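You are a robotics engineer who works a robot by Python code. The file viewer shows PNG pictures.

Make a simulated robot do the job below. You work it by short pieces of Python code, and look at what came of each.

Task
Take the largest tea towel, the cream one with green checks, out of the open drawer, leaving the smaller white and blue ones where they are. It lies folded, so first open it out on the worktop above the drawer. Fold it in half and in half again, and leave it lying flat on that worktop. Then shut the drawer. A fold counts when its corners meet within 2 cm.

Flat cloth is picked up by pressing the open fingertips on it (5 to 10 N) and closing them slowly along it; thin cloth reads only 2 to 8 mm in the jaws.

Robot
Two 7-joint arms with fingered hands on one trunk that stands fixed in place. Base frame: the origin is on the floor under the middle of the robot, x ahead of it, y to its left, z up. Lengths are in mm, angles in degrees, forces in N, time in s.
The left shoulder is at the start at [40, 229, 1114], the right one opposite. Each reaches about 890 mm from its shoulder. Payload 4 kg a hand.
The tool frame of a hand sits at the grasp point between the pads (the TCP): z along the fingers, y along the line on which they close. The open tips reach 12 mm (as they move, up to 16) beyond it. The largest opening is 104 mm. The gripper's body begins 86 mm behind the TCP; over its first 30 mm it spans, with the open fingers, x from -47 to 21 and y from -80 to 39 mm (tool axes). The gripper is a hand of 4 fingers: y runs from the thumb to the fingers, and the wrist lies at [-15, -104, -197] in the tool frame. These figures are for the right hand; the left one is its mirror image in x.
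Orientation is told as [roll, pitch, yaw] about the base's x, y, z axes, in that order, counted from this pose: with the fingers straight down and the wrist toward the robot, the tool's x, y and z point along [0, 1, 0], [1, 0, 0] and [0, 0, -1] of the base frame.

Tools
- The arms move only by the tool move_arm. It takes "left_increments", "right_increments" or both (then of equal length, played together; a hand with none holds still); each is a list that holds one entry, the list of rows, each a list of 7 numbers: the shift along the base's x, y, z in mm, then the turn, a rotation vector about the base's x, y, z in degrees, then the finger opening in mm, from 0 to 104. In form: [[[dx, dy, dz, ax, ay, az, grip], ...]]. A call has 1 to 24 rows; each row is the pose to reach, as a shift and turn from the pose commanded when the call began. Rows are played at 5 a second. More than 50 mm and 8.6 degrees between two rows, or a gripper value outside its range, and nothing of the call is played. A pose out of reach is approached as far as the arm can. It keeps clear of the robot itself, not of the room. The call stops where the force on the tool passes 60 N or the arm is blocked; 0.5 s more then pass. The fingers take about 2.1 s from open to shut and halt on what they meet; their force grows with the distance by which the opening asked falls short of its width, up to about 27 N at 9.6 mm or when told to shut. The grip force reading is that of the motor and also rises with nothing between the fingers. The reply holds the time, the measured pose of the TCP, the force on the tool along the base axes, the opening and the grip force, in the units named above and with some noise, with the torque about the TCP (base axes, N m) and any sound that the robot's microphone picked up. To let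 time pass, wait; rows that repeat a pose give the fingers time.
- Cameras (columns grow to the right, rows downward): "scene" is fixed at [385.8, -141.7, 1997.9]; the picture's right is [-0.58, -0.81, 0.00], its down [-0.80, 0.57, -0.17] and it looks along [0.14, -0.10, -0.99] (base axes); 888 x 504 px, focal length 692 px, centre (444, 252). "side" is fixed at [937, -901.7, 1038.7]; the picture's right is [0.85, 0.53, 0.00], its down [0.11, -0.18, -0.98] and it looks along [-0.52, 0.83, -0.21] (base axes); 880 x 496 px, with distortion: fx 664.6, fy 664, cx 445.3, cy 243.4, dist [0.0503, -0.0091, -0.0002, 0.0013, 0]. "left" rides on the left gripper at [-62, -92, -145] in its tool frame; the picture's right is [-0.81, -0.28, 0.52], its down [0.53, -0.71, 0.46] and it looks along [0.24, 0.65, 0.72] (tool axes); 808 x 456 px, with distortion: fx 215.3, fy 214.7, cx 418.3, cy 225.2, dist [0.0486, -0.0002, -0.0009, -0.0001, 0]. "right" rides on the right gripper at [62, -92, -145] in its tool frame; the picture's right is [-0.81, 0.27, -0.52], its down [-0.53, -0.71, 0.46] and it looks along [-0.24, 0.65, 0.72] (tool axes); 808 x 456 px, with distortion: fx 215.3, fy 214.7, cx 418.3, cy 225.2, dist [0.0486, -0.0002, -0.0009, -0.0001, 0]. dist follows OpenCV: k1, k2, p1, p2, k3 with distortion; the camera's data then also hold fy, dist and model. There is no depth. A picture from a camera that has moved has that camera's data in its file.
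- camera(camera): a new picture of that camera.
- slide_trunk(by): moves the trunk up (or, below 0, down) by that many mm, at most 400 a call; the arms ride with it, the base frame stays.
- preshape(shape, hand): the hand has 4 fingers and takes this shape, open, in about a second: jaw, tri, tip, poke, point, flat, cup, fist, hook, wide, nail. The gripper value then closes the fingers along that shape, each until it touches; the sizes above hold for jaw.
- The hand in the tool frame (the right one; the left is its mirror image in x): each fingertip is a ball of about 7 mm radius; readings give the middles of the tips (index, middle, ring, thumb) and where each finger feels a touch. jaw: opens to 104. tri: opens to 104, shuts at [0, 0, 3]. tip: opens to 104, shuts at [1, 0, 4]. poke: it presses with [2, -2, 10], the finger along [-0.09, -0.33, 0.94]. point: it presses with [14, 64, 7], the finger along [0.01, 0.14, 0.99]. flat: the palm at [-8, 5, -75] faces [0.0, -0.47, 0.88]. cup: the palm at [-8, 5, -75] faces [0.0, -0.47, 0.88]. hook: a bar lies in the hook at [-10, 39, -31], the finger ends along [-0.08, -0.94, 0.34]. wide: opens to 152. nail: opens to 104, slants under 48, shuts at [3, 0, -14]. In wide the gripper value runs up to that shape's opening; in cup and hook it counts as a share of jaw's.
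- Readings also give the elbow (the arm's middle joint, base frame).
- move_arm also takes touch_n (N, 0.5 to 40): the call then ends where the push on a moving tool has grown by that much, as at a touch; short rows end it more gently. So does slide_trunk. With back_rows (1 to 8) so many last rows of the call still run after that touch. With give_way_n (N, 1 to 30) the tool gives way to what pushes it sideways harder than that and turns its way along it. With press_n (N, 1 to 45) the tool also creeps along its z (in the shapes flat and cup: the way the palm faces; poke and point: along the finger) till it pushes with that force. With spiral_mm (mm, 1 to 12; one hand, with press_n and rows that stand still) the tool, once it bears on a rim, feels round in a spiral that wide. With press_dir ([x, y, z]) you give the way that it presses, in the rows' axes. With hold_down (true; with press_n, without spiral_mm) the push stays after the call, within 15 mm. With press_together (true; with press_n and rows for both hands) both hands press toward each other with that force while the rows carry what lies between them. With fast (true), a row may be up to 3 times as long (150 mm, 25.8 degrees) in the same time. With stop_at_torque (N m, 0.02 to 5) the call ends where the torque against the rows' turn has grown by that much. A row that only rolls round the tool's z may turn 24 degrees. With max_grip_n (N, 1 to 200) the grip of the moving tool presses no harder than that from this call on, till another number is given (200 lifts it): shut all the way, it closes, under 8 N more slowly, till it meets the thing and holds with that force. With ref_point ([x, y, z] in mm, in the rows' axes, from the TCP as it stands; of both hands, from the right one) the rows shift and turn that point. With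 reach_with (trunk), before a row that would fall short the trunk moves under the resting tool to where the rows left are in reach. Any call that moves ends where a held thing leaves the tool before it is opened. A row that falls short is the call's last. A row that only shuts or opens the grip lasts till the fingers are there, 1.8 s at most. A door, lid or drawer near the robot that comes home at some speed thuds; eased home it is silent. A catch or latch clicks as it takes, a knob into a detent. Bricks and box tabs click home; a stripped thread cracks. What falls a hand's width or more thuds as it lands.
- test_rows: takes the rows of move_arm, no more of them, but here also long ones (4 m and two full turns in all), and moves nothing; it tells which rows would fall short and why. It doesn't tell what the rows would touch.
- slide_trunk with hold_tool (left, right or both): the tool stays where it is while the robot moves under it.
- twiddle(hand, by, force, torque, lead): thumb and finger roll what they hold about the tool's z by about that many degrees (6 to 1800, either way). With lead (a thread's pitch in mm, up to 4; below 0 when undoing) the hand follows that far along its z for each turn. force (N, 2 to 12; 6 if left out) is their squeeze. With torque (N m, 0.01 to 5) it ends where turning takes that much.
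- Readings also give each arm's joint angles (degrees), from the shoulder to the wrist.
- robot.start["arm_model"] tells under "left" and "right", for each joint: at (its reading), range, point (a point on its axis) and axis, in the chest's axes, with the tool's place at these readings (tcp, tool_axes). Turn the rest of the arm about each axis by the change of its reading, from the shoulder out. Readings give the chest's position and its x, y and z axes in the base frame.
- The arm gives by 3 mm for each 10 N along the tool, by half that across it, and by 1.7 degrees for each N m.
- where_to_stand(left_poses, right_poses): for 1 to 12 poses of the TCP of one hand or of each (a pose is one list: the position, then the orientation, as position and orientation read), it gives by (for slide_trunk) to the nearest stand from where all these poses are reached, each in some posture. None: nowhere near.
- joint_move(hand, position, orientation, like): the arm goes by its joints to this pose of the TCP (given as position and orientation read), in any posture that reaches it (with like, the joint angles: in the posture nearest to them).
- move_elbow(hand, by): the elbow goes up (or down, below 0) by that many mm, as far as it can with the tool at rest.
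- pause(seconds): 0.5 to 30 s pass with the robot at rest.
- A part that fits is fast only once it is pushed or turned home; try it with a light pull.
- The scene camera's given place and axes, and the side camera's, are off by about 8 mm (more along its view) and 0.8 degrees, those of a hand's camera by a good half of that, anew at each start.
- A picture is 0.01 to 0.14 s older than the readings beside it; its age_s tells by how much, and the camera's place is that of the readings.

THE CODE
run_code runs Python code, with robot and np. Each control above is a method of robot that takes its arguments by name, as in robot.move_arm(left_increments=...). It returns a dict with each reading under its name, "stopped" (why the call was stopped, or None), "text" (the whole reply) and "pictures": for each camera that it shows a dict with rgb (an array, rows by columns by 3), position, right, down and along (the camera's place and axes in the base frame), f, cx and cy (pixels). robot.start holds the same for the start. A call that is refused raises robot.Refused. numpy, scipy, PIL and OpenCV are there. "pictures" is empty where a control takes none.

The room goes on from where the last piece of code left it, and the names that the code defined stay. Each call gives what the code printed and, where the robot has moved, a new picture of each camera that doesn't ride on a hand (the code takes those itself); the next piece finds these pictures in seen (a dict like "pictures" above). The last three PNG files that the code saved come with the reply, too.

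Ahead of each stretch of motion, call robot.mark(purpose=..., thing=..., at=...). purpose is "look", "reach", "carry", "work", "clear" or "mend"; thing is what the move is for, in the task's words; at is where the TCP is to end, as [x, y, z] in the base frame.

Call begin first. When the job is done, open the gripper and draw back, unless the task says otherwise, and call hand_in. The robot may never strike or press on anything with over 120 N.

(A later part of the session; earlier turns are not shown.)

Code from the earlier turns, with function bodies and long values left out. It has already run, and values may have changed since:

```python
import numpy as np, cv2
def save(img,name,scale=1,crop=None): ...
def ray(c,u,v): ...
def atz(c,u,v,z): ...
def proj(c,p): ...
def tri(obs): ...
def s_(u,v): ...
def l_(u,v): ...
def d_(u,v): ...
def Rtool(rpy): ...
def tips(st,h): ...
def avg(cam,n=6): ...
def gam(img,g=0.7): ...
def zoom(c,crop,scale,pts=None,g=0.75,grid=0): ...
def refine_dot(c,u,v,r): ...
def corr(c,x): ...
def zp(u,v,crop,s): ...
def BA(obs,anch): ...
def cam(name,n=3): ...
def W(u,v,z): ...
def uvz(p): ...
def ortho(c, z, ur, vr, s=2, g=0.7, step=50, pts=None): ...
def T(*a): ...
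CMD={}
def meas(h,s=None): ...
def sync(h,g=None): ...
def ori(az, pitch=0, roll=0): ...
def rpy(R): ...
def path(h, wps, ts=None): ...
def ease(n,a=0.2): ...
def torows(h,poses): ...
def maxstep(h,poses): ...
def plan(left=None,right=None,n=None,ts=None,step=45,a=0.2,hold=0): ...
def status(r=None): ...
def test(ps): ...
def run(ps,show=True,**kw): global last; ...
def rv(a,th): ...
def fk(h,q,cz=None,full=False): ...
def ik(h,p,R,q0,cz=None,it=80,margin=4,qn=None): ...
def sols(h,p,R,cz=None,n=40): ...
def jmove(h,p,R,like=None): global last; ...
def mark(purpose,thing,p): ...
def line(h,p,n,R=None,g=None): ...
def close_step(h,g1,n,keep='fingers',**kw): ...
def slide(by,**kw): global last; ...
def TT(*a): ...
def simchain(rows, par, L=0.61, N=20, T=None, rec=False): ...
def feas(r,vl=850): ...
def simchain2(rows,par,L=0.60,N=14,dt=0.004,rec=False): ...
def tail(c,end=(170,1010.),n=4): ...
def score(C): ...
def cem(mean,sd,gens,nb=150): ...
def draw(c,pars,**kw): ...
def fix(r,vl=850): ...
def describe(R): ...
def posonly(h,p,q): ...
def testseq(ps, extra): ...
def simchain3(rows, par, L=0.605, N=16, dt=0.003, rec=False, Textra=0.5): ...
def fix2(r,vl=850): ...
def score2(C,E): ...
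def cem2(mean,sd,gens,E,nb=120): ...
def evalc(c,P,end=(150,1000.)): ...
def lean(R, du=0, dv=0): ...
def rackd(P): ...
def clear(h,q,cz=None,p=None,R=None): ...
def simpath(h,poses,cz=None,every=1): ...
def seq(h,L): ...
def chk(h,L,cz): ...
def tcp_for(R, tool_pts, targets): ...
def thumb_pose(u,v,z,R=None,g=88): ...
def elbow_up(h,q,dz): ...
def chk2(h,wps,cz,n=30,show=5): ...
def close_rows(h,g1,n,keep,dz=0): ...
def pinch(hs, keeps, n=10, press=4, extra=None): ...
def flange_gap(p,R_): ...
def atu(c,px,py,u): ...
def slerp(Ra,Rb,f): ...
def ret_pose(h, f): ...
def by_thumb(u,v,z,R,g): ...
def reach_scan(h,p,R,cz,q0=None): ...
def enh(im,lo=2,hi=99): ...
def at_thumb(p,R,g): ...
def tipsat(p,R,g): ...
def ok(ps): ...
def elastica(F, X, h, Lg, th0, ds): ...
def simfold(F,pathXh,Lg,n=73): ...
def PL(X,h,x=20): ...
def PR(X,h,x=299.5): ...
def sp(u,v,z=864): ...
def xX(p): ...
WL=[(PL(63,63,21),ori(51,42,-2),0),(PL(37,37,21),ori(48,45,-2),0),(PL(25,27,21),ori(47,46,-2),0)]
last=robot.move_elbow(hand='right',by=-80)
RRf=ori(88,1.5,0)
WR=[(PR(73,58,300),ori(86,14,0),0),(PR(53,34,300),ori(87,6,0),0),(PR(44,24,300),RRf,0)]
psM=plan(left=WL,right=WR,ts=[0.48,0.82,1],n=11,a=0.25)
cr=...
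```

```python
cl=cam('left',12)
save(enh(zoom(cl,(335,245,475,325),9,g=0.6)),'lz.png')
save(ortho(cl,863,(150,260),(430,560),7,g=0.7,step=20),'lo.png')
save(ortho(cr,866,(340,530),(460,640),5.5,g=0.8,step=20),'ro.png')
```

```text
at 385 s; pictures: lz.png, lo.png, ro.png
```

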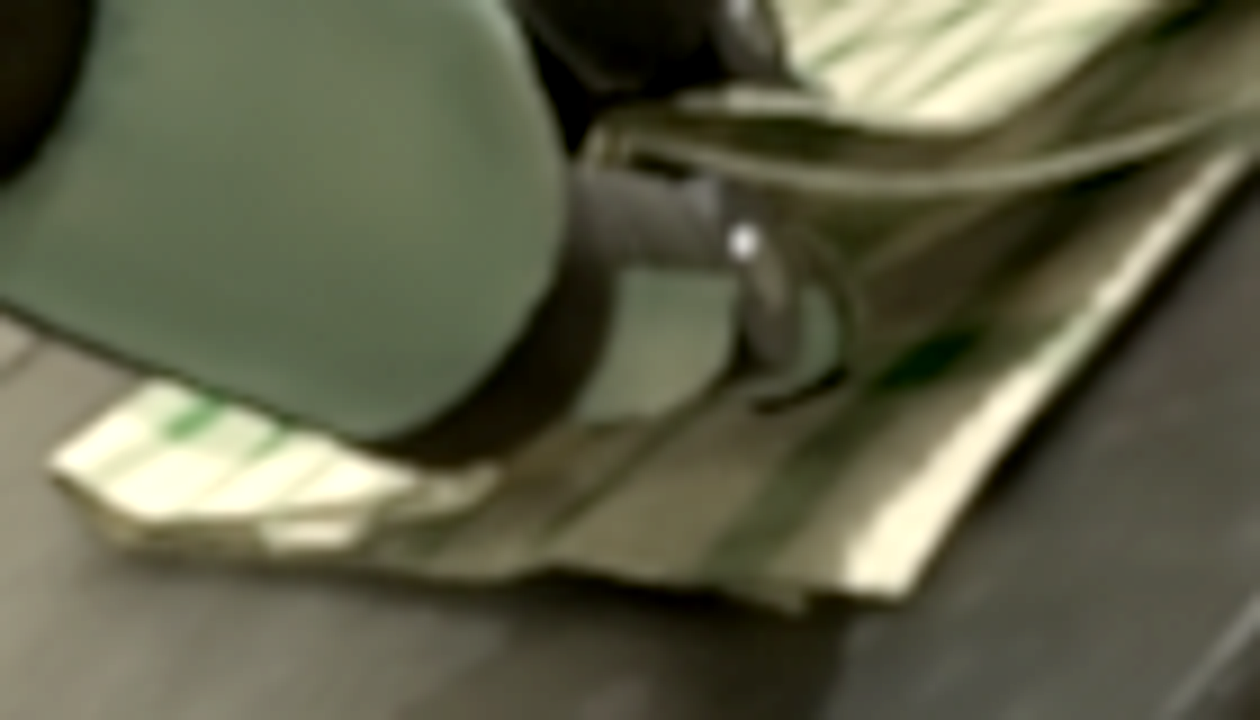

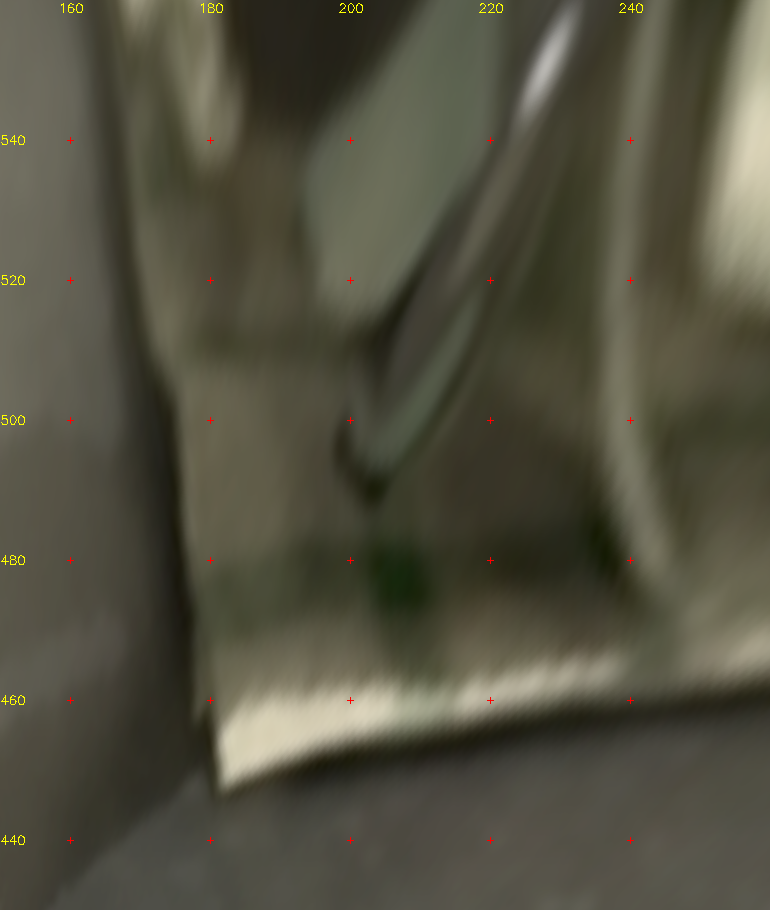

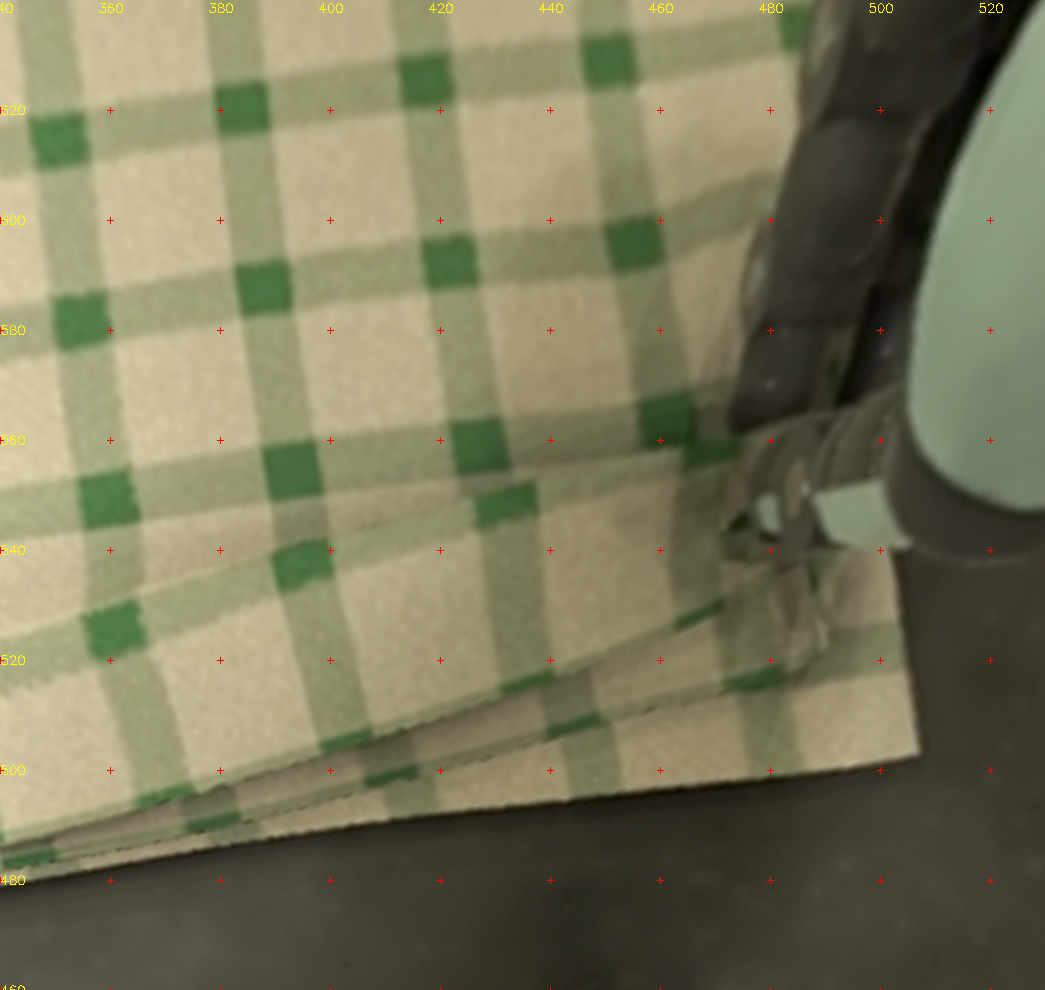

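```python
mark('clear','let go of the folded cream towel',PR(28,45,300))
RRg=ori(88,0.6,0);RLg=ori(47,46,-2)
th=uvz(tips(last,'left')[3]);h_=np.array([np.cos(np.radians(47)),np.sin(np.radians(47)),0]);th0=np.array([th[0],th[1],877.])
pl=uvz(CMD['left'][0])
LL=[(tuple(pl),RLg,0)]*2+[(at_thumb(th0+h_*d+[0,0,dz],RLg,g),RLg,g) for d,dz,g in ((2,1,10),(1,-1,20),(-5,-2,26),(-15,-2.5,30),(-27,-2,32),(-38,0,32),(-46,5,32),(-51,14,32),(-53,24,32),(-53,30,32))]
p0=np.array(PR(42.5,15.3,300));yh=np.array([np.cos(np.radians(88)),np.sin(np.radians(88)),0])
RRl=[(PR(43,19,300),ori(88,1,0),0),(tuple(p0),RRg,0)]+[(tuple(p0-yh*(g-2)/2),RRg,g) for g in (10,16,22,28,33,37)]
pe=np.array(RRl[-1][0]);RRl+=[(tuple(pe+[0,0,dz]),RRg,37) for dz in (0,8,22,32)]
ps={'left':seq('left',LL),'right':seq('right',RRl)}
if ok(ps):
    r=run(ps);print(r['stopped'],[l for l in r['text'].split('\n') if 'reach' in l],last['left_fingertips'],last['right_fingertips'])
    cl=cam('left',8);cr=cam('right',6);cd=cam('side',6);cs=cam('scene',6)
    save(np.vstack([enh(zoom(cl,(330,130,680,400),3,g=0.65)),enh(zoom(cr,(150,150,500,400),3,g=0.65))]),'hands.png')
    save(ortho(cs,866,(120,560),(420,760),2.5,g=0.8),'o_scene.png')
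    save(enh(zoom(cd,(510,140,810,250),5,g=0.55)),'s_zoom.png')
```

```text
t 387.9 chest z 1243.7
left uvz [172.  451.2 926.9] rpy [-3.2, -45.7, 4.7] F [-0.1 -0.1 -0.5] w 30.2 gf 0.0 elbow [-198.4  503.5 1116.6] q [57.7, 55.9, -116.4, 135.8, -45.5, -93.7, 111.8]
right uvz [477.3 526.7 910.4] rpy [-0.4, -0.2, 44.2] F [ 0.4  0.1 -0.5] w 37.6 gf 0.2 elbow [ 429.1  116.1 1220.5] q [88.8, 2.9, -118.7, 47.4, -68.3, 30.6, 175.0]
None [] [[-5.8, 23.4, 4.0], [11.1, 22.6, 3.9], [27.9, 23.5, -0.2], [0.2, -23.8, 2.4]] [[5.7, 25.8, 4.2], [-11.0, 25.1, 4.5], [-28.2, 26.4, 0.3], [0.3, -25.6, 2.9]]
at 388 s; pictures: scene, side, hands.png, o_scene.png, s_zoom.png
```

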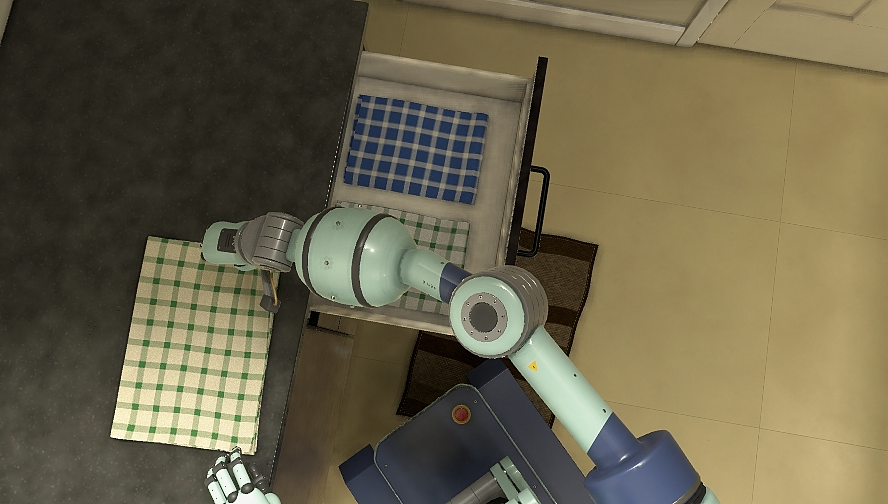

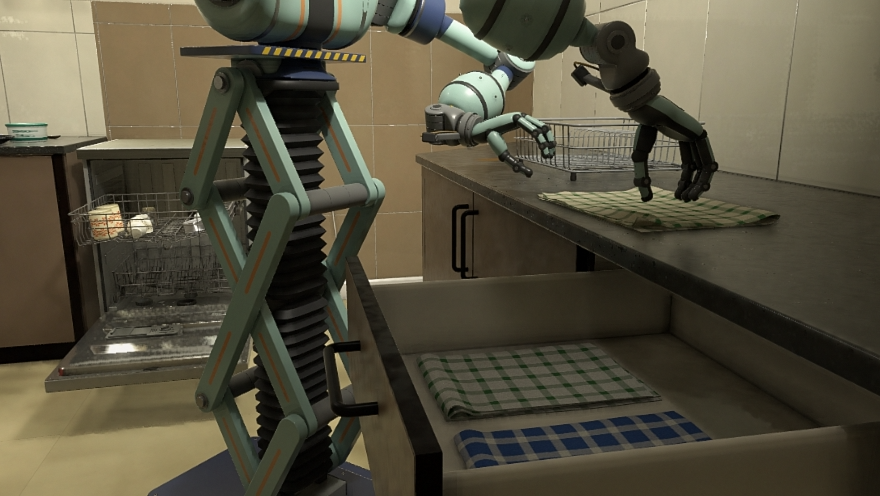

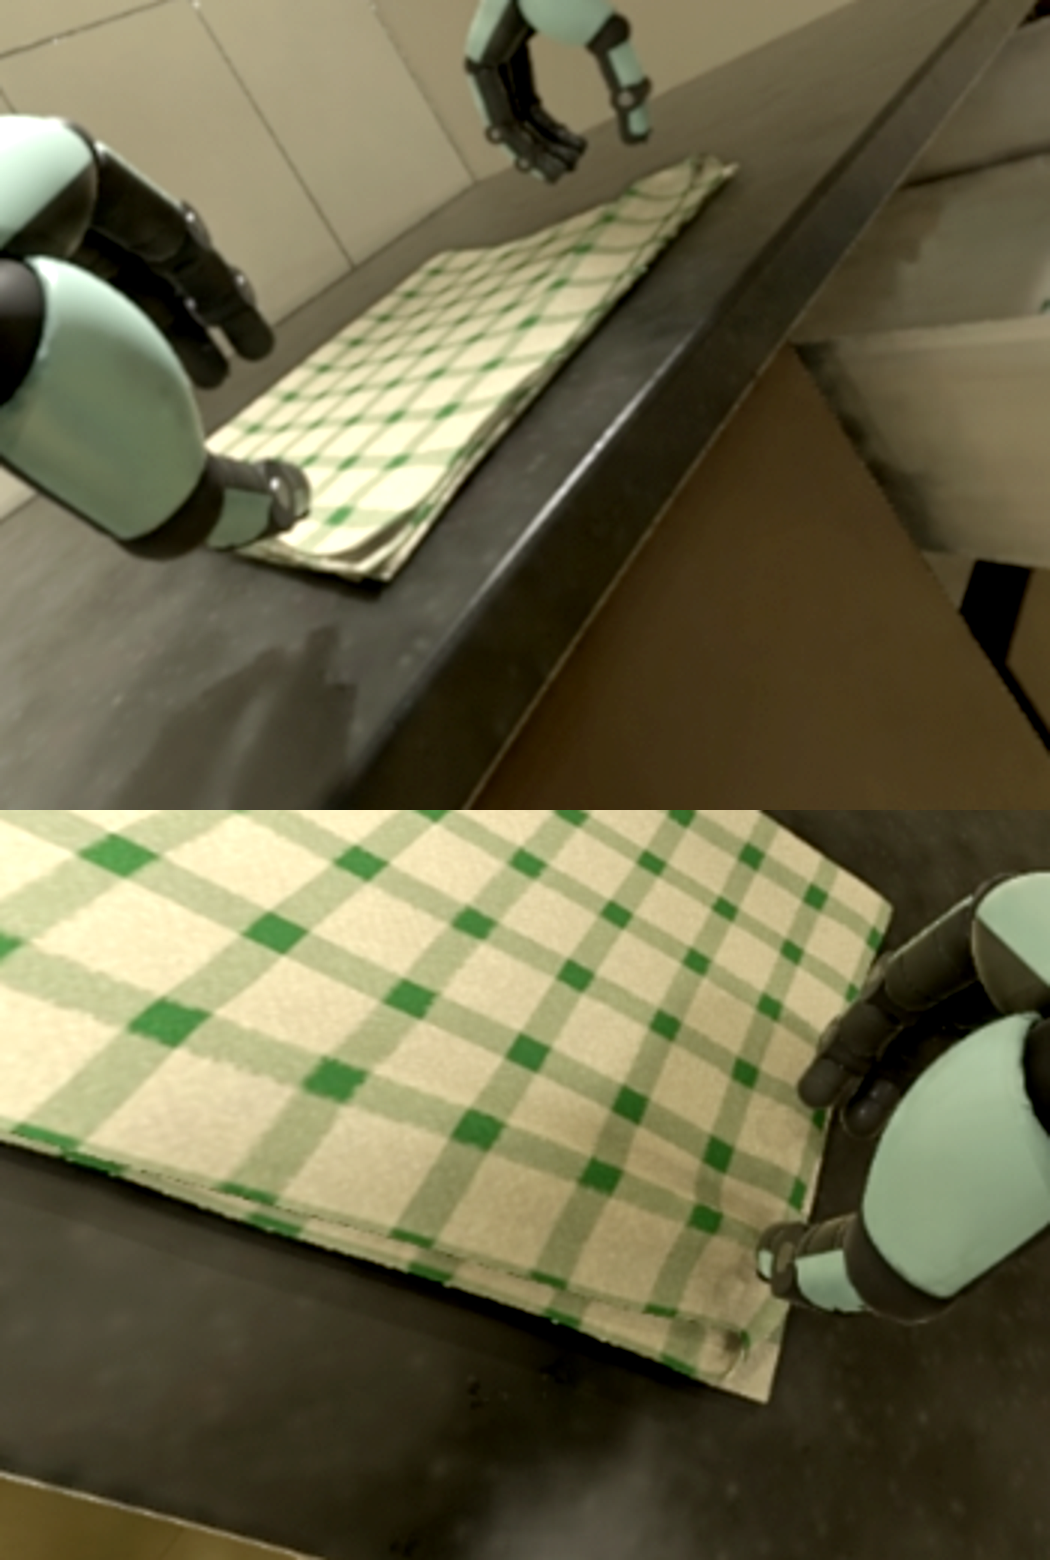

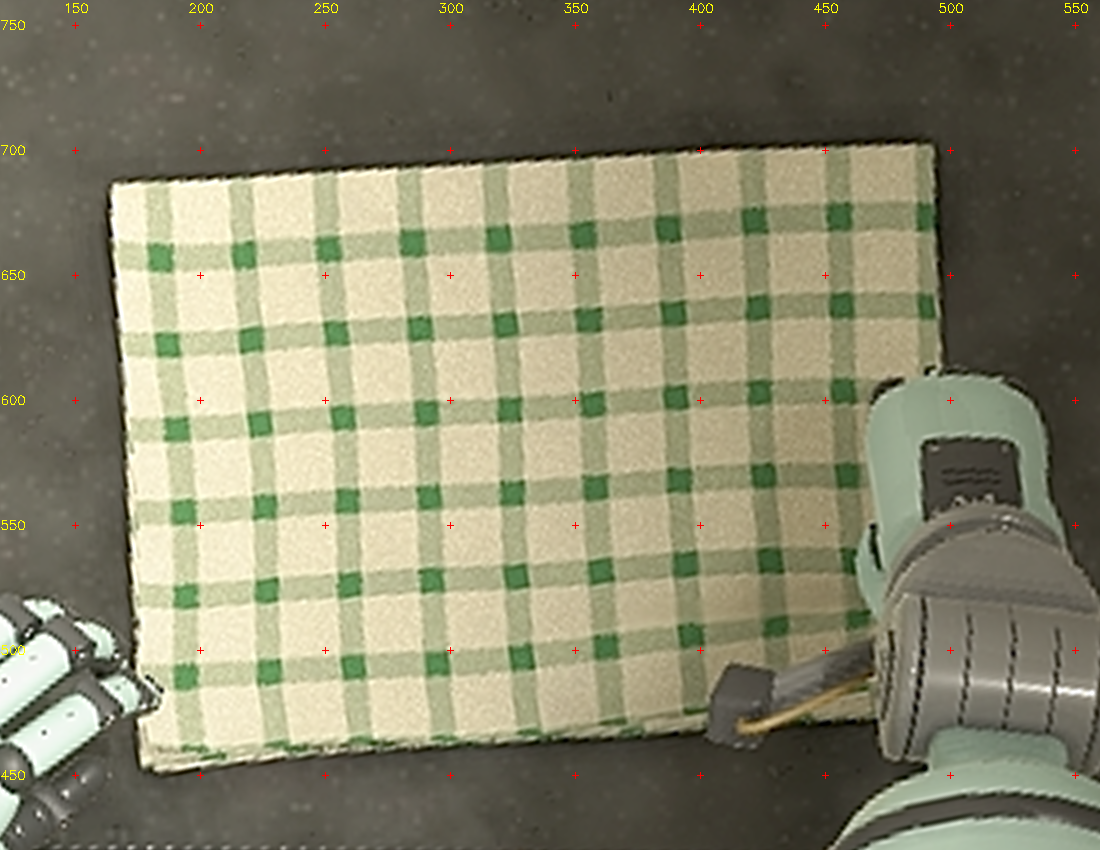

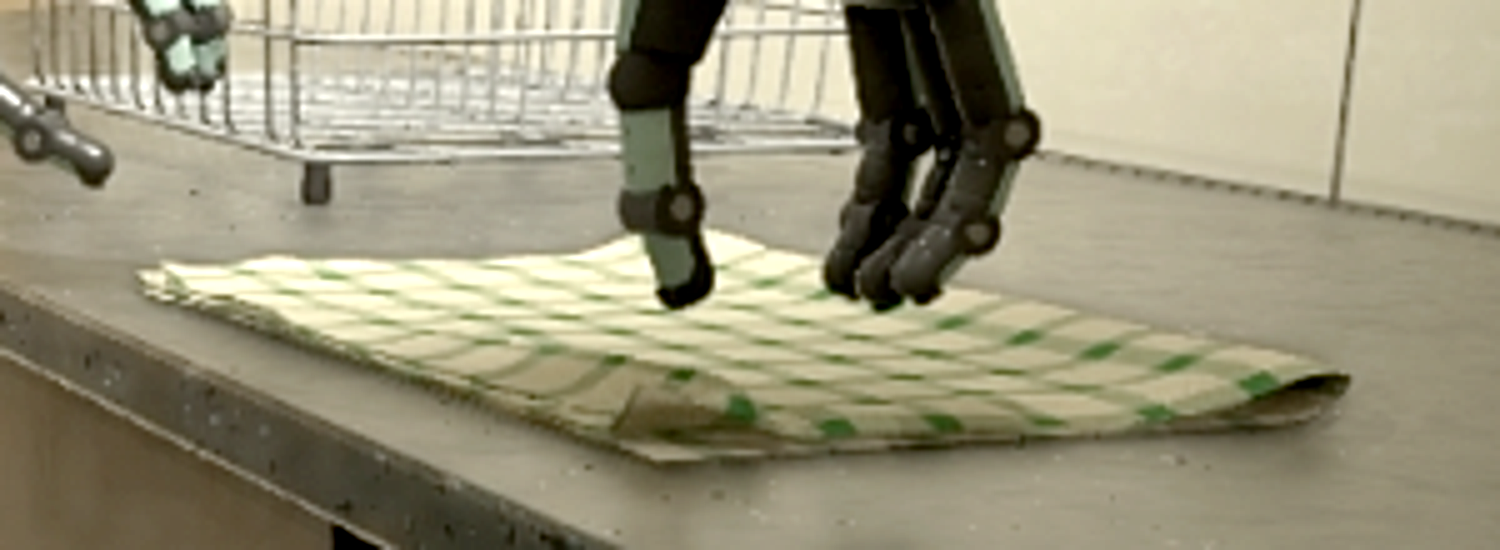

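```python
cl=cam('left',14);cr=cam('right',10);cd=cam('side',12);cs=cam('scene',12)
save(np.vstack([enh(zoom(cl,(400,285,490,335),14,g=0.9)),enh(zoom(cd,(530,183,575,208),28,g=0.8))]),'a.png')
save(np.vstack([enh(zoom(cr,(340,270,430,360),11,g=0.8))[:, :990],enh(zoom(cd,(615,202,681,237),15,g=0.6))[:, :990]]),'b.png')
save(np.hstack([ortho(cs,866,(160,240),(435,515),9,g=1.3,step=20),ortho(cr,866,(450,530),(455,535),9,g=0.8,step=20)]),'c.png')
```

```text
at 388 s; pictures: a.png, b.png, c.png
```

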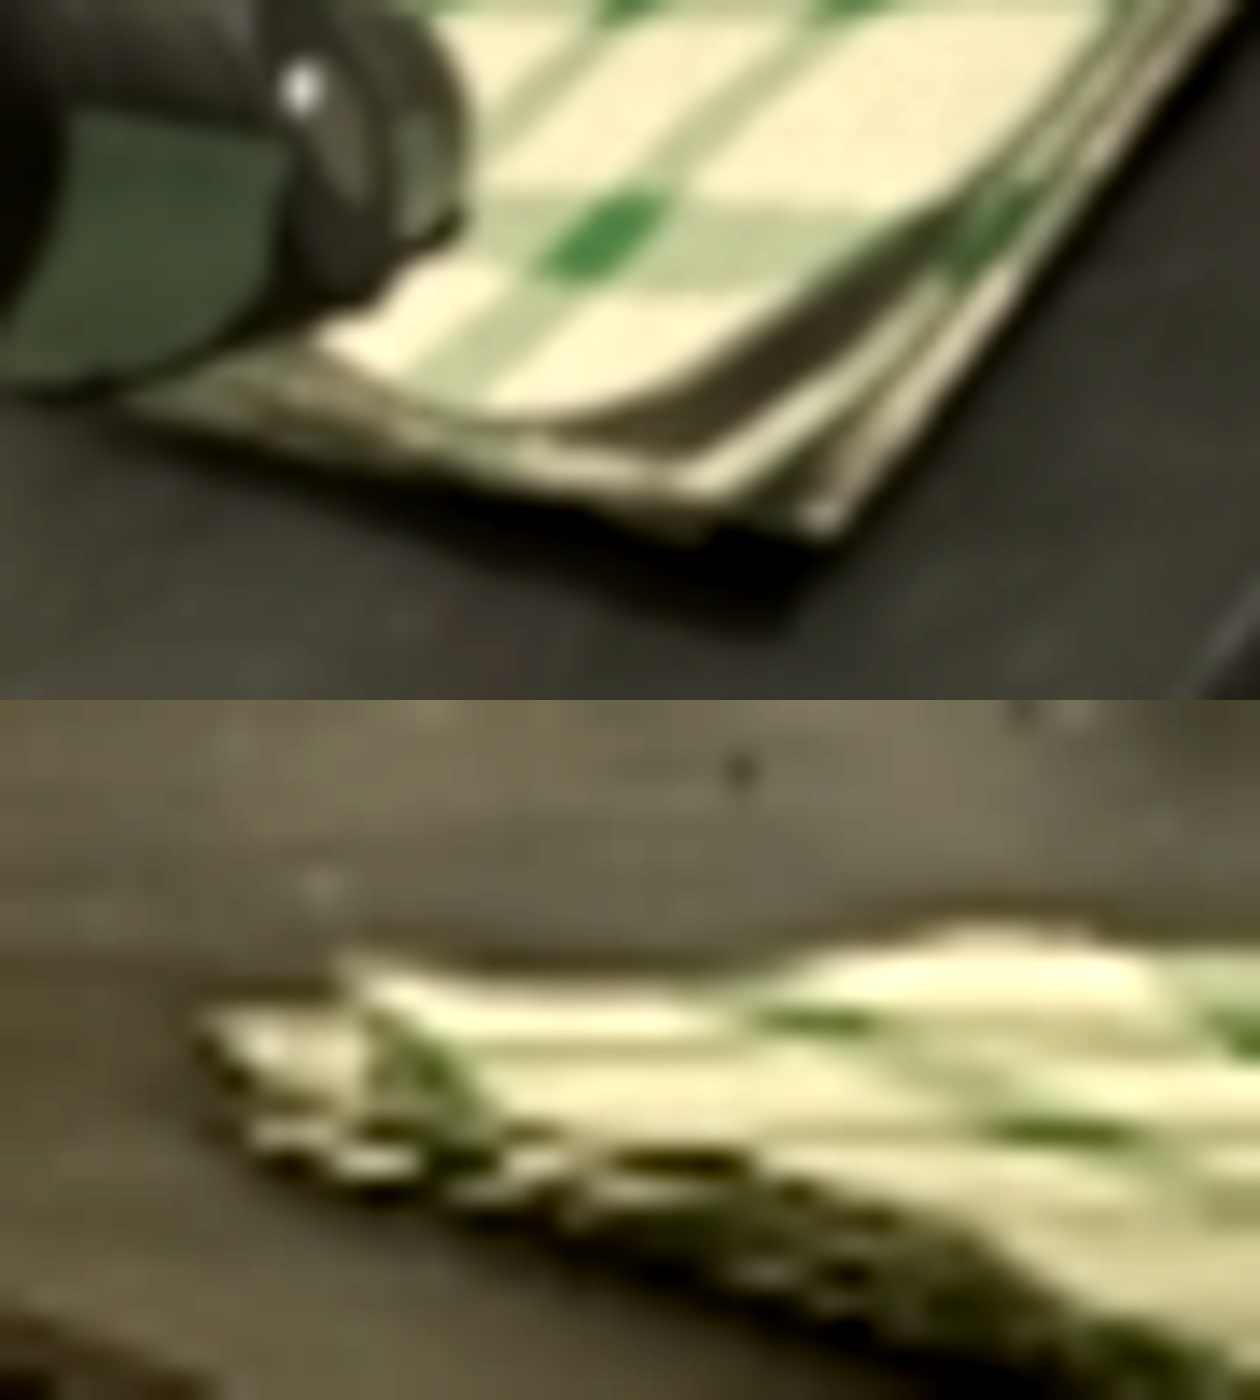

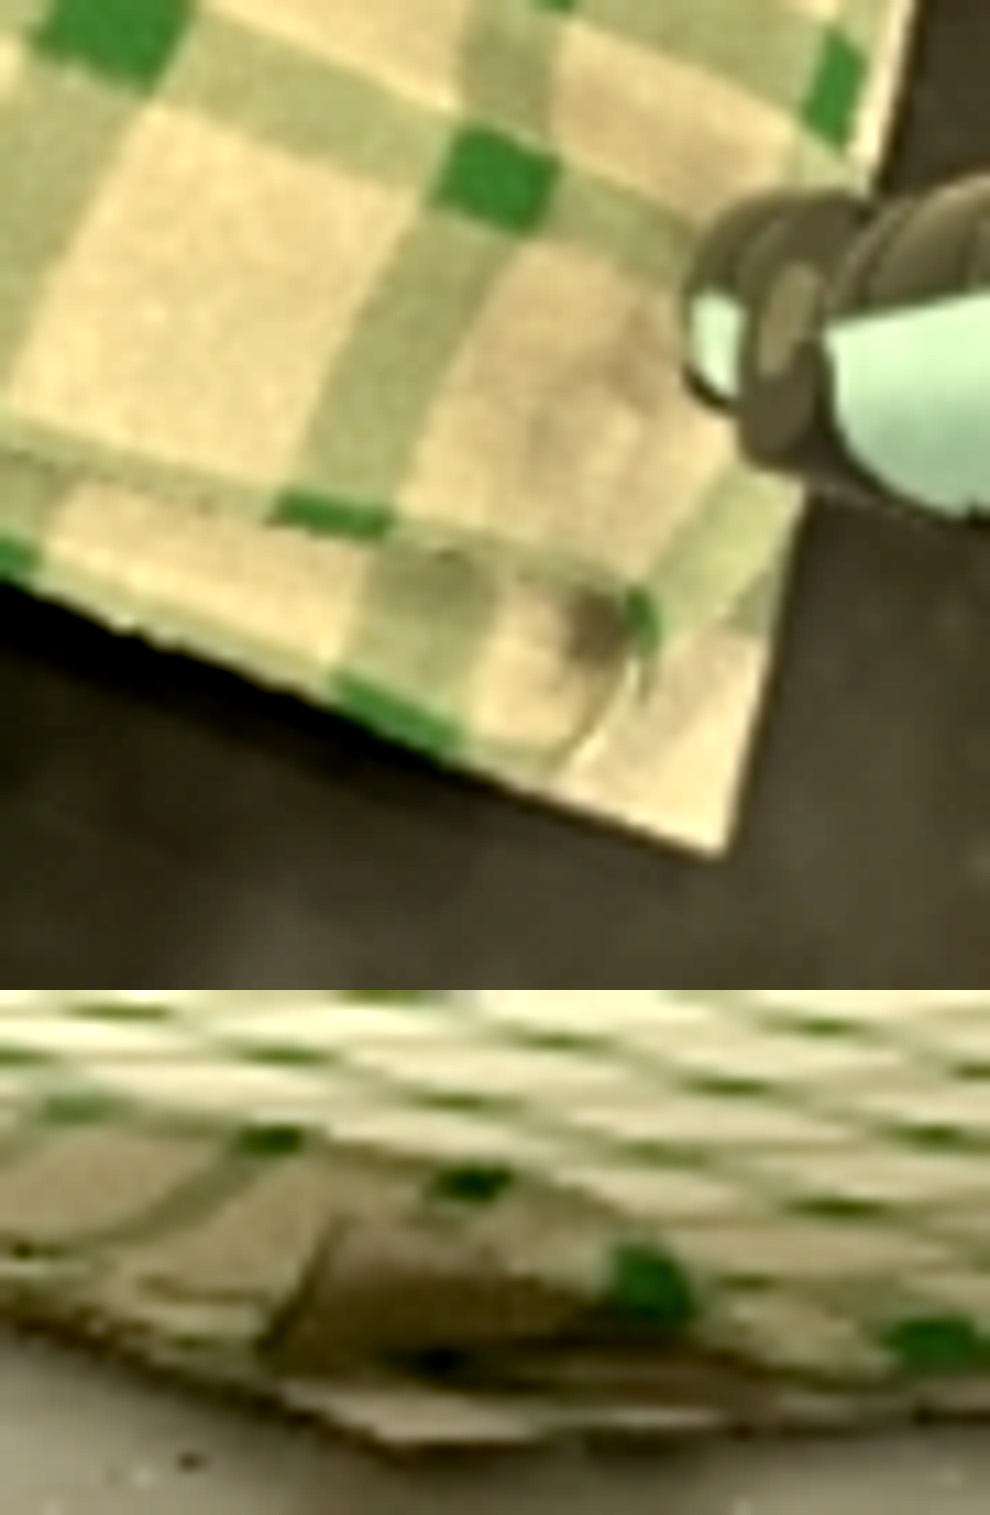

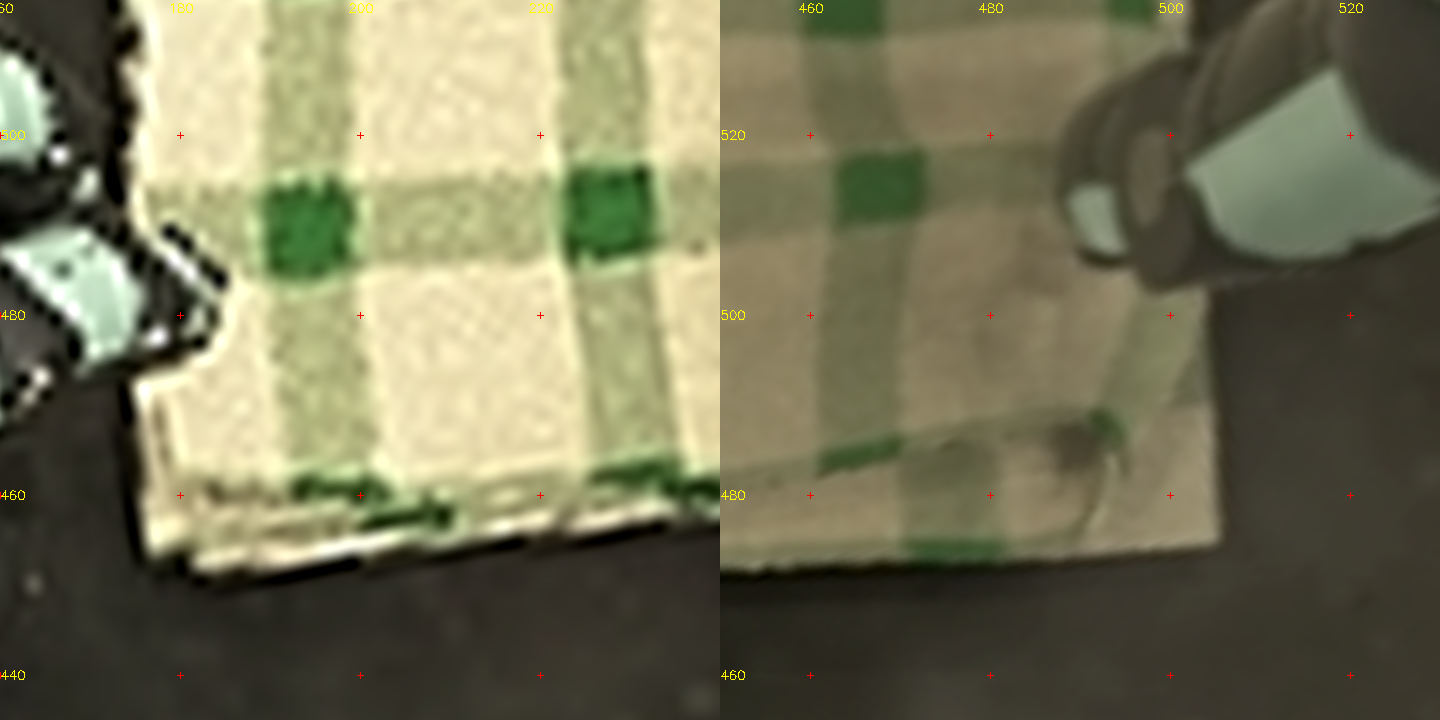

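```python
A1=((400,285),14);A2=((530,183),28);B1=((340,270),11);B2=((615,202),15)
Cn={}
for nm,l,s in (('T top',(590,432),(335,255)),('L top',(695,497),(195,320)),('L bottom',(828,535),(245,432))):
    p,e=TT((cl,*zp(*l,*A1)),(cd,*zp(*s,*A2)));Cn[nm]=p;print(nm,p.round(1),e)
for nm,l,uv in (('T top',(590,432),(179.5,460.5)),('L top',(695,497),(176,453)),('L bottom',(828,535),(181,451))):
    p,e=TT((cl,*zp(*l,*A1)),(cs,*sp(*uv,866)));print(' by scene',nm,p.round(1),e)
print('T bottom',[uvz(atz(cl,*zp(695,545,*A1),z)).round(1) for z in (861.5,863,865)])
for nm,l,s in (('bottom crease end',(725,858),(395,1450-990)),('T edge mark',(640,615),(345,1228-990)),('loop side',(640,690),(300,1300-990)),('loop bottom',(555,775),(258,1352-990)),('T s32 crest',(497,182),(472,1183-990))):
    p,e=TT((cr,*zp(*l,*B1)),(cd,*zp(*s,*B2)));print(nm,p.round(1),e)
print('fold tip right',TT((cd,*zp(1349,378,(510,140),5)),(cs,*sp(494,703,866))))
```

```text
T top [175.5 461.8 871.7] [0.0, 0.0]
L top [175.5 452.6 868.2] [0.5, 0.5]
L bottom [181.9 453.3 860.9] [0.5, 0.5]
 by scene T top [177.9 460.8 870.8] [2.7, 2.7]
 by scene L top [176.  452.7 868.4] [0.5, 0.5]
 by scene L bottom [180.7 451.8 861.5] [0.5, 0.5]
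T bottom [array([177.4, 461.5, 861.5]), array([176.3, 458.9, 863. ]), array([174.9, 455.4, 865. ])]
bottom crease end [507.2 475.1 862.7] [0.3, 0.3]
T edge mark [485.9 482.3 879.3] [1.7, 1.7]
loop side [489.4 477.8 873.9] [3.0, 3.0]
loop bottom [488.1 473.  868.4] [1.4, 1.4]
T s32 crest [463.3 507.3 878.5] [1.3, 1.3]
fold tip right (array([492.4, 697.8, 874.9]), [1.1, 1.1])
at 388 s; pictures: none, as the robot has not moved
```

```python
sync('right',37);sync('left',32)
RLp=ori(60,1.5,0)
wl=[((250,510,945),ori(53,25,-1),48),((318,572,905),ori(59,5,0),60),((322,578,878),RLp,60)]
for az in (92,98,104):
    Rk=ori(az,9,0)
    S=[at_thumb(t,Rk,37) for t in ((470,502,900),(476,497,889),(483,492,880),(490,487,874),(499,481,873),(499,481,900))]
    r=robot.test_rows(right_increments=[torows('right',seq('right',[(p,Rk,37) for p in S]))]);print(az,r['text'].split('\n')[0][:220])
    q=np.array(last['right_joint angles'],float);d=fk('right',q)[0]-meas('right')[0];o=[]
    for p in S:
        q,e=ik('right',W(*p)+d,Rk,q,1244);o.append(q.round(0).astype(int).tolist())
    print('  ',o[0],o[4])
test(plan(left=wl,n=12));chk2('left',wl,1244,n=12,show=4)
```

```text
92 every row is in reach
   [91, 6, -125, 55, -58, 17, 168] [86, 10, -120, 53, -58, 18, 160]
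98 every row is in reach
   [84, 9, -109, 52, -65, 26, 157] [79, 12, -105, 50, -63, 27, 149]
104 every row is in reach
   [81, 8, -103, 48, -61, 32, 144] [77, 10, -99, 45, -59, 33, 136]
12 rows: every row is in reach
left fingertips at the last pose, as now bent (base frame): [[660.0, 183.0, 873.0], [656.0, 200.0, 873.0], [651.0, 216.0, 877.0], [613.0, 177.0, 873.0]]
0 [179. 456. 931.] 0.0 [  59.   56. -115.  137.  -40.  -93.  111.] lim 7 ('elbow', 116) [-194.  509. 1124.]
4 [241. 503. 945.] 0.0 [  71.   51. -103.  130.   -2.  -84.  103.] lim 14 ('elbow', 140) [-149.  526. 1161.]
8 [308. 561. 920.] 0.0 [ 77.  41. -97. 104.  28. -73.  92.] lim 40 ('fore1', 152) [ -84.  527. 1177.]
11 [322. 578. 878.] 0.2 [ 75.  36. -97.  91.  37. -68.  86.] lim 47 ('fore1', 145) [ -56.  519. 1166.]
at 388 s; pictures: scene, side
```

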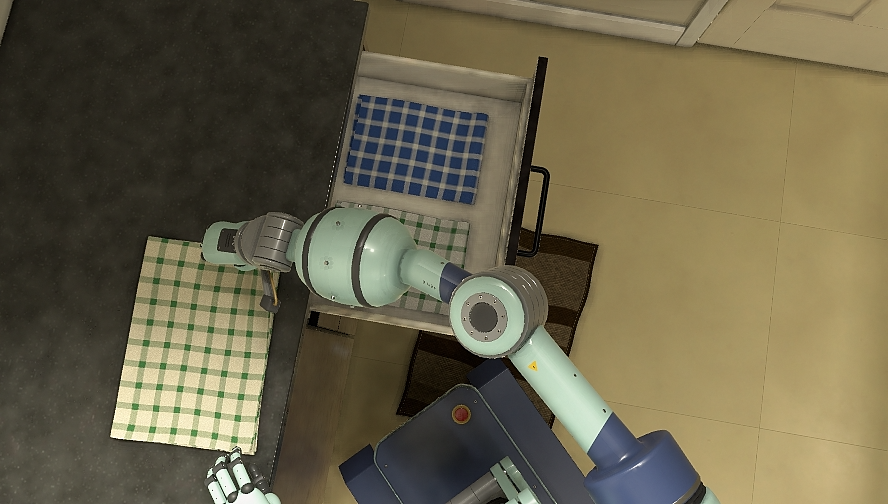

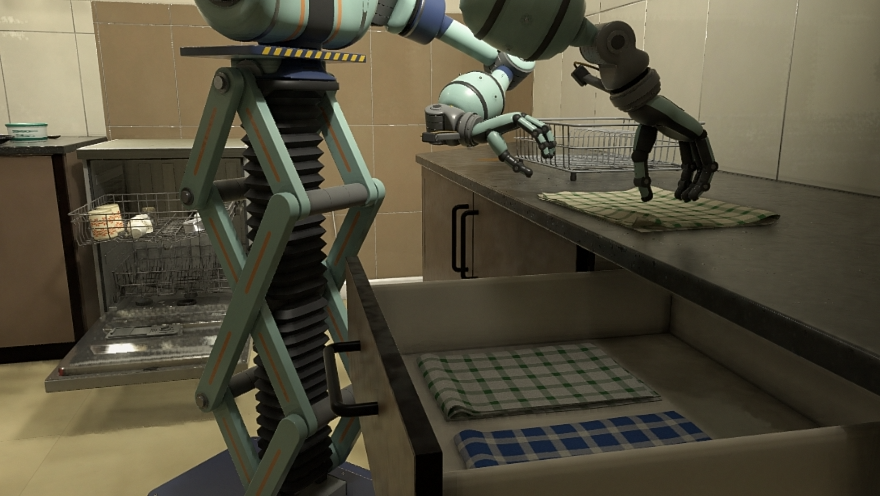

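```python
Rk=ori(98,9,0)
psl=plan(left=wl,n=12)['left'];psl=[(p,R_,min(60,32+4*(i+1))) for i,(p,R_,g) in enumerate(psl)]
psr=plan(right=[(at_thumb((470,502,903),Rk,37),Rk,37),(at_thumb((474,498,893),Rk,37),Rk,37)],n=12)['right']
ps={'left':psl,'right':psr}
mark('reach','pin the folded towel and smooth its crease corner',(322,578,877))
if ok(ps):
    r=run(ps);print(r['stopped'])
    print([uvz(t).round(1) for t in tips(last,'left')],[uvz(t).round(1) for t in tips(last,'right')])
    sync('left',60)
    r=run({'left':[tuple(CMD['left'])]*3},press_n=6,press_dir=[0,0,-1],hold_down=True)
    print([uvz(t).round(1) for t in tips(last,'left')])
    cr=cam('right',6);cd=cam('side',6);cl=cam('left',4)
    save(enh(zoom(cr,(290,200,500,370),5.5,g=0.7)),'rz.png')
    save(enh(zoom(cd,(510,160,810,250),5,g=0.55)),'s_zoom.png')
```

```text
t 390.8 chest z 1245.6
left uvz [323.  577.3 876.7] rpy [-0.2, -1.9, 14.7] F [ 0.3 -0.3  0.7] w 60.2 gf 0.1 elbow [ -61.3  519.9 1168. ] q [75.2, 36.6, -97.0, 91.9, 35.9, -67.1, 86.7]
right uvz [468.7 521.3 900.3] rpy [0.4, -9.1, 51.8] F [ 0.1 -0.4 -0.2] w 37.6 gf 0.1 elbow [ 452.6   85.2 1191.9] q [82.9, 9.9, -109.1, 53.8, -69.5, 23.6, 161.5]
None
[array([347. , 606.7, 874.1]), array([332.2, 615. , 874.1]), array([317.6, 623.7, 877.4]), array([303.3, 544.9, 872.6])] [array([460. , 546.6, 900.3]), array([476.6, 547.9, 899.8]), array([493.7, 550.6, 904. ]), array([471.2, 496.7, 893.4])]
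t 391.6 chest z 1245.3
left uvz [322.3 578.1 875.1] rpy [0.0, -1.8, 14.8] F [ 1.2 -0.6  6.6] w 60.0 gf 0.1 elbow [ -58.5  517.3 1164.4] q [74.9, 36.5, -96.9, 91.6, 35.8, -66.8, 86.6]
right uvz [467.5 521.3 900. ] rpy [0.3, -9.4, 51.8] F [-0.7  0.  -0.1] w 37.6 gf 0.0 elbow [ 450.3   80.9 1194.3] q [83.0, 9.9, -109.3, 54.0, -69.6, 23.5, 161.7]
[array([346.2, 607.5, 872.4]), array([331.3, 615.8, 872.5]), array([316.8, 624.4, 875.9]), array([302.5, 545.6, 871.1])]
at 392 s; pictures: scene, side, rz.png, s_zoom.png
```

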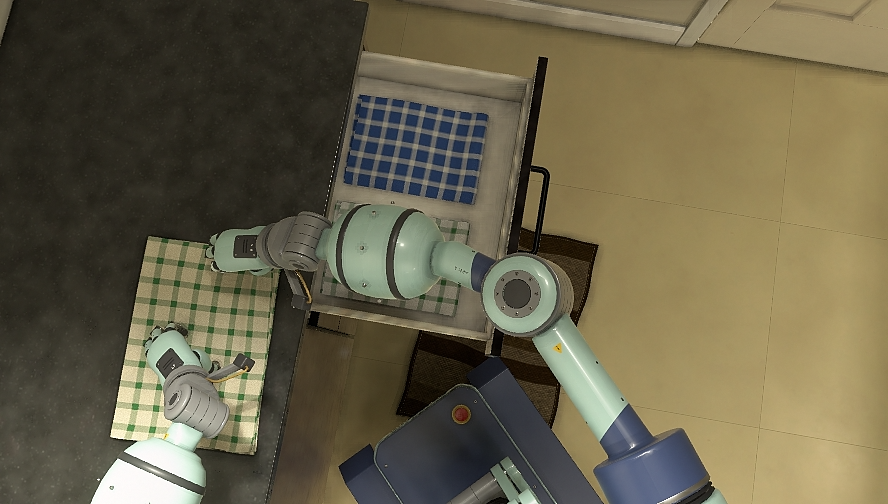

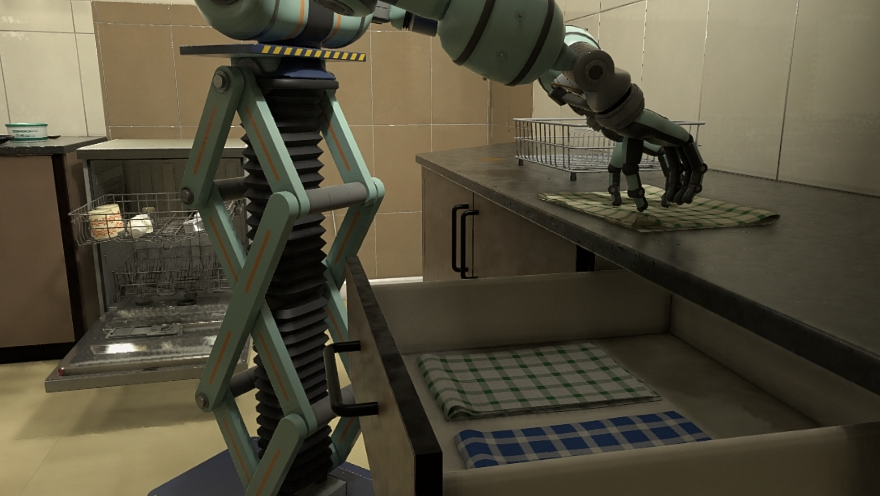

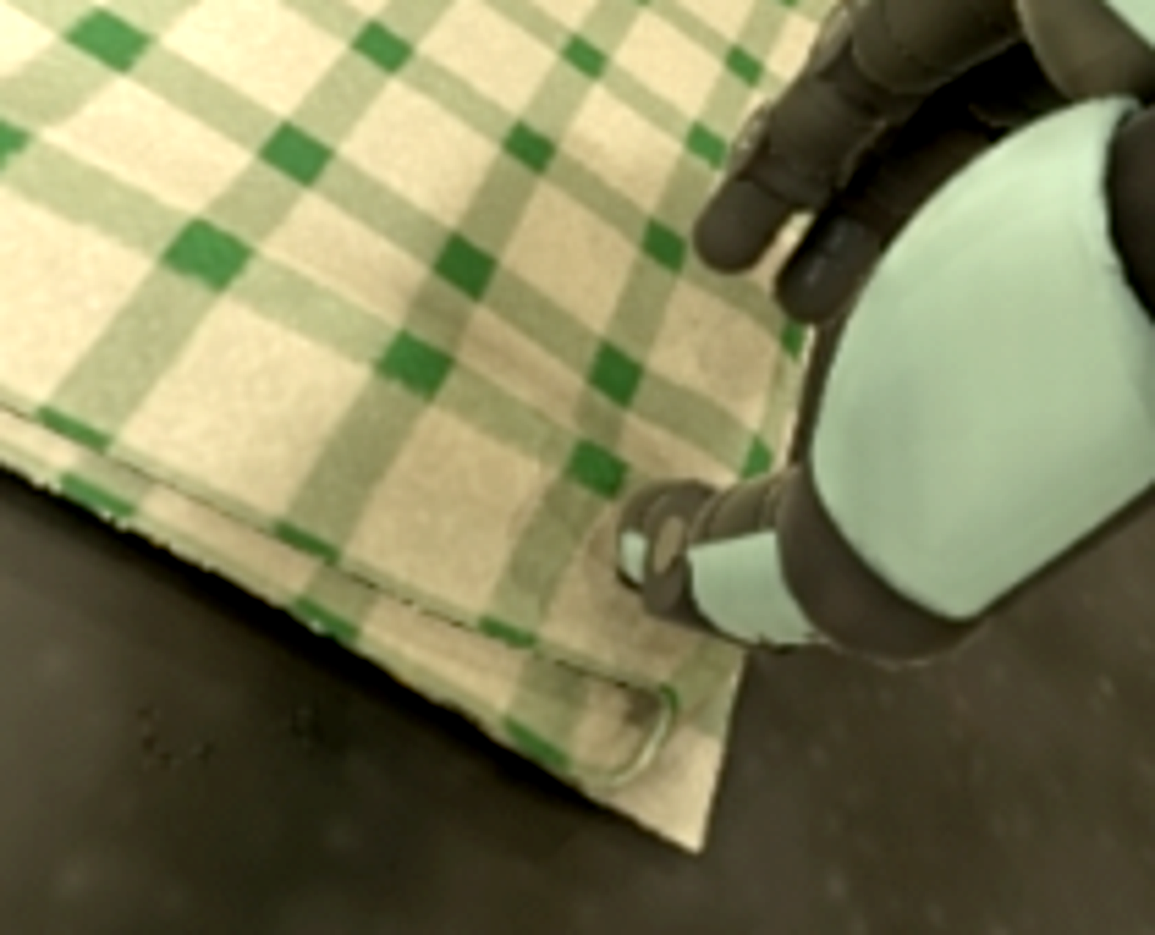

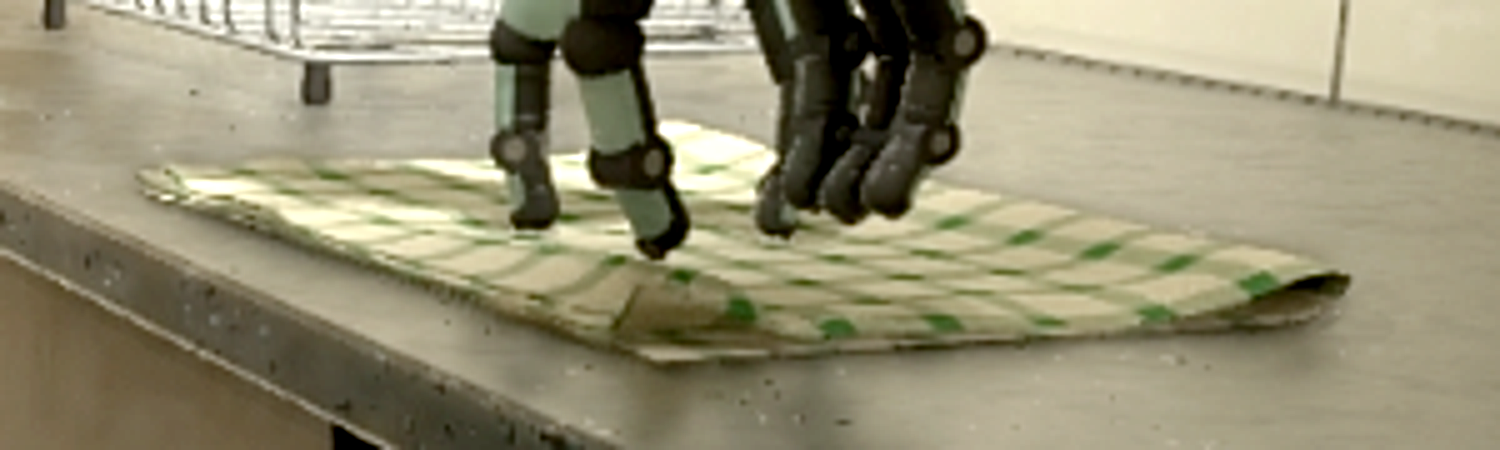

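```python
mark('work','smooth the crease corner of the folded towel',at_thumb((498,483,872),Rk,37))
S=[(475,497,887),(480,494,881),(485,491,876),(490,488,873),(495,485,872.3),(499,482.5,872.3)]
ps={'right':seq('right',[(at_thumb(t,Rk,37),Rk,37) for t in S])}
if ok(ps):
    r=run(ps);print(r['stopped'],[uvz(t).round(1) for t in tips(last,'right')])
    cr=cam('right',6);cd=cam('side',6);cl=cam('left',4)
    save(enh(zoom(cr,(290,200,500,370),5.5,g=0.7)),'rz.png')
    save(enh(zoom(cd,(510,160,810,250),5,g=0.55)),'s_zoom.png')
    save(ortho(cr,866,(400,530),(455,565),8,g=0.8,step=20),'ro.png')
```

```text
t 393.3 chest z 1245.3
left uvz [322.2 577.7 874.8] rpy [-0.2, -1.7, 14.7] F [0.7 0.1 6.3] w 59.3 gf 0.0 elbow [ -58.5  517.3 1164.4] q [74.8, 36.4, -96.9, 91.5, 35.9, -66.7, 86.5]
right uvz [493.2 506.3 878.9] rpy [0.4, -9.3, 51.7] F [-1.3  0.4  2.9] w 35.2 gf 0.1 elbow [ 457.7   71.  1174.3] q [79.1, 11.9, -105.3, 50.9, -67.1, 25.0, 153.2]
None [array([484.6, 531.6, 879. ]), array([501.2, 532.9, 878.4]), array([518.3, 535.4, 882.7]), array([495.5, 482.3, 871.9])]
at 393 s; pictures: scene, side, rz.png, s_zoom.png, ro.png
```

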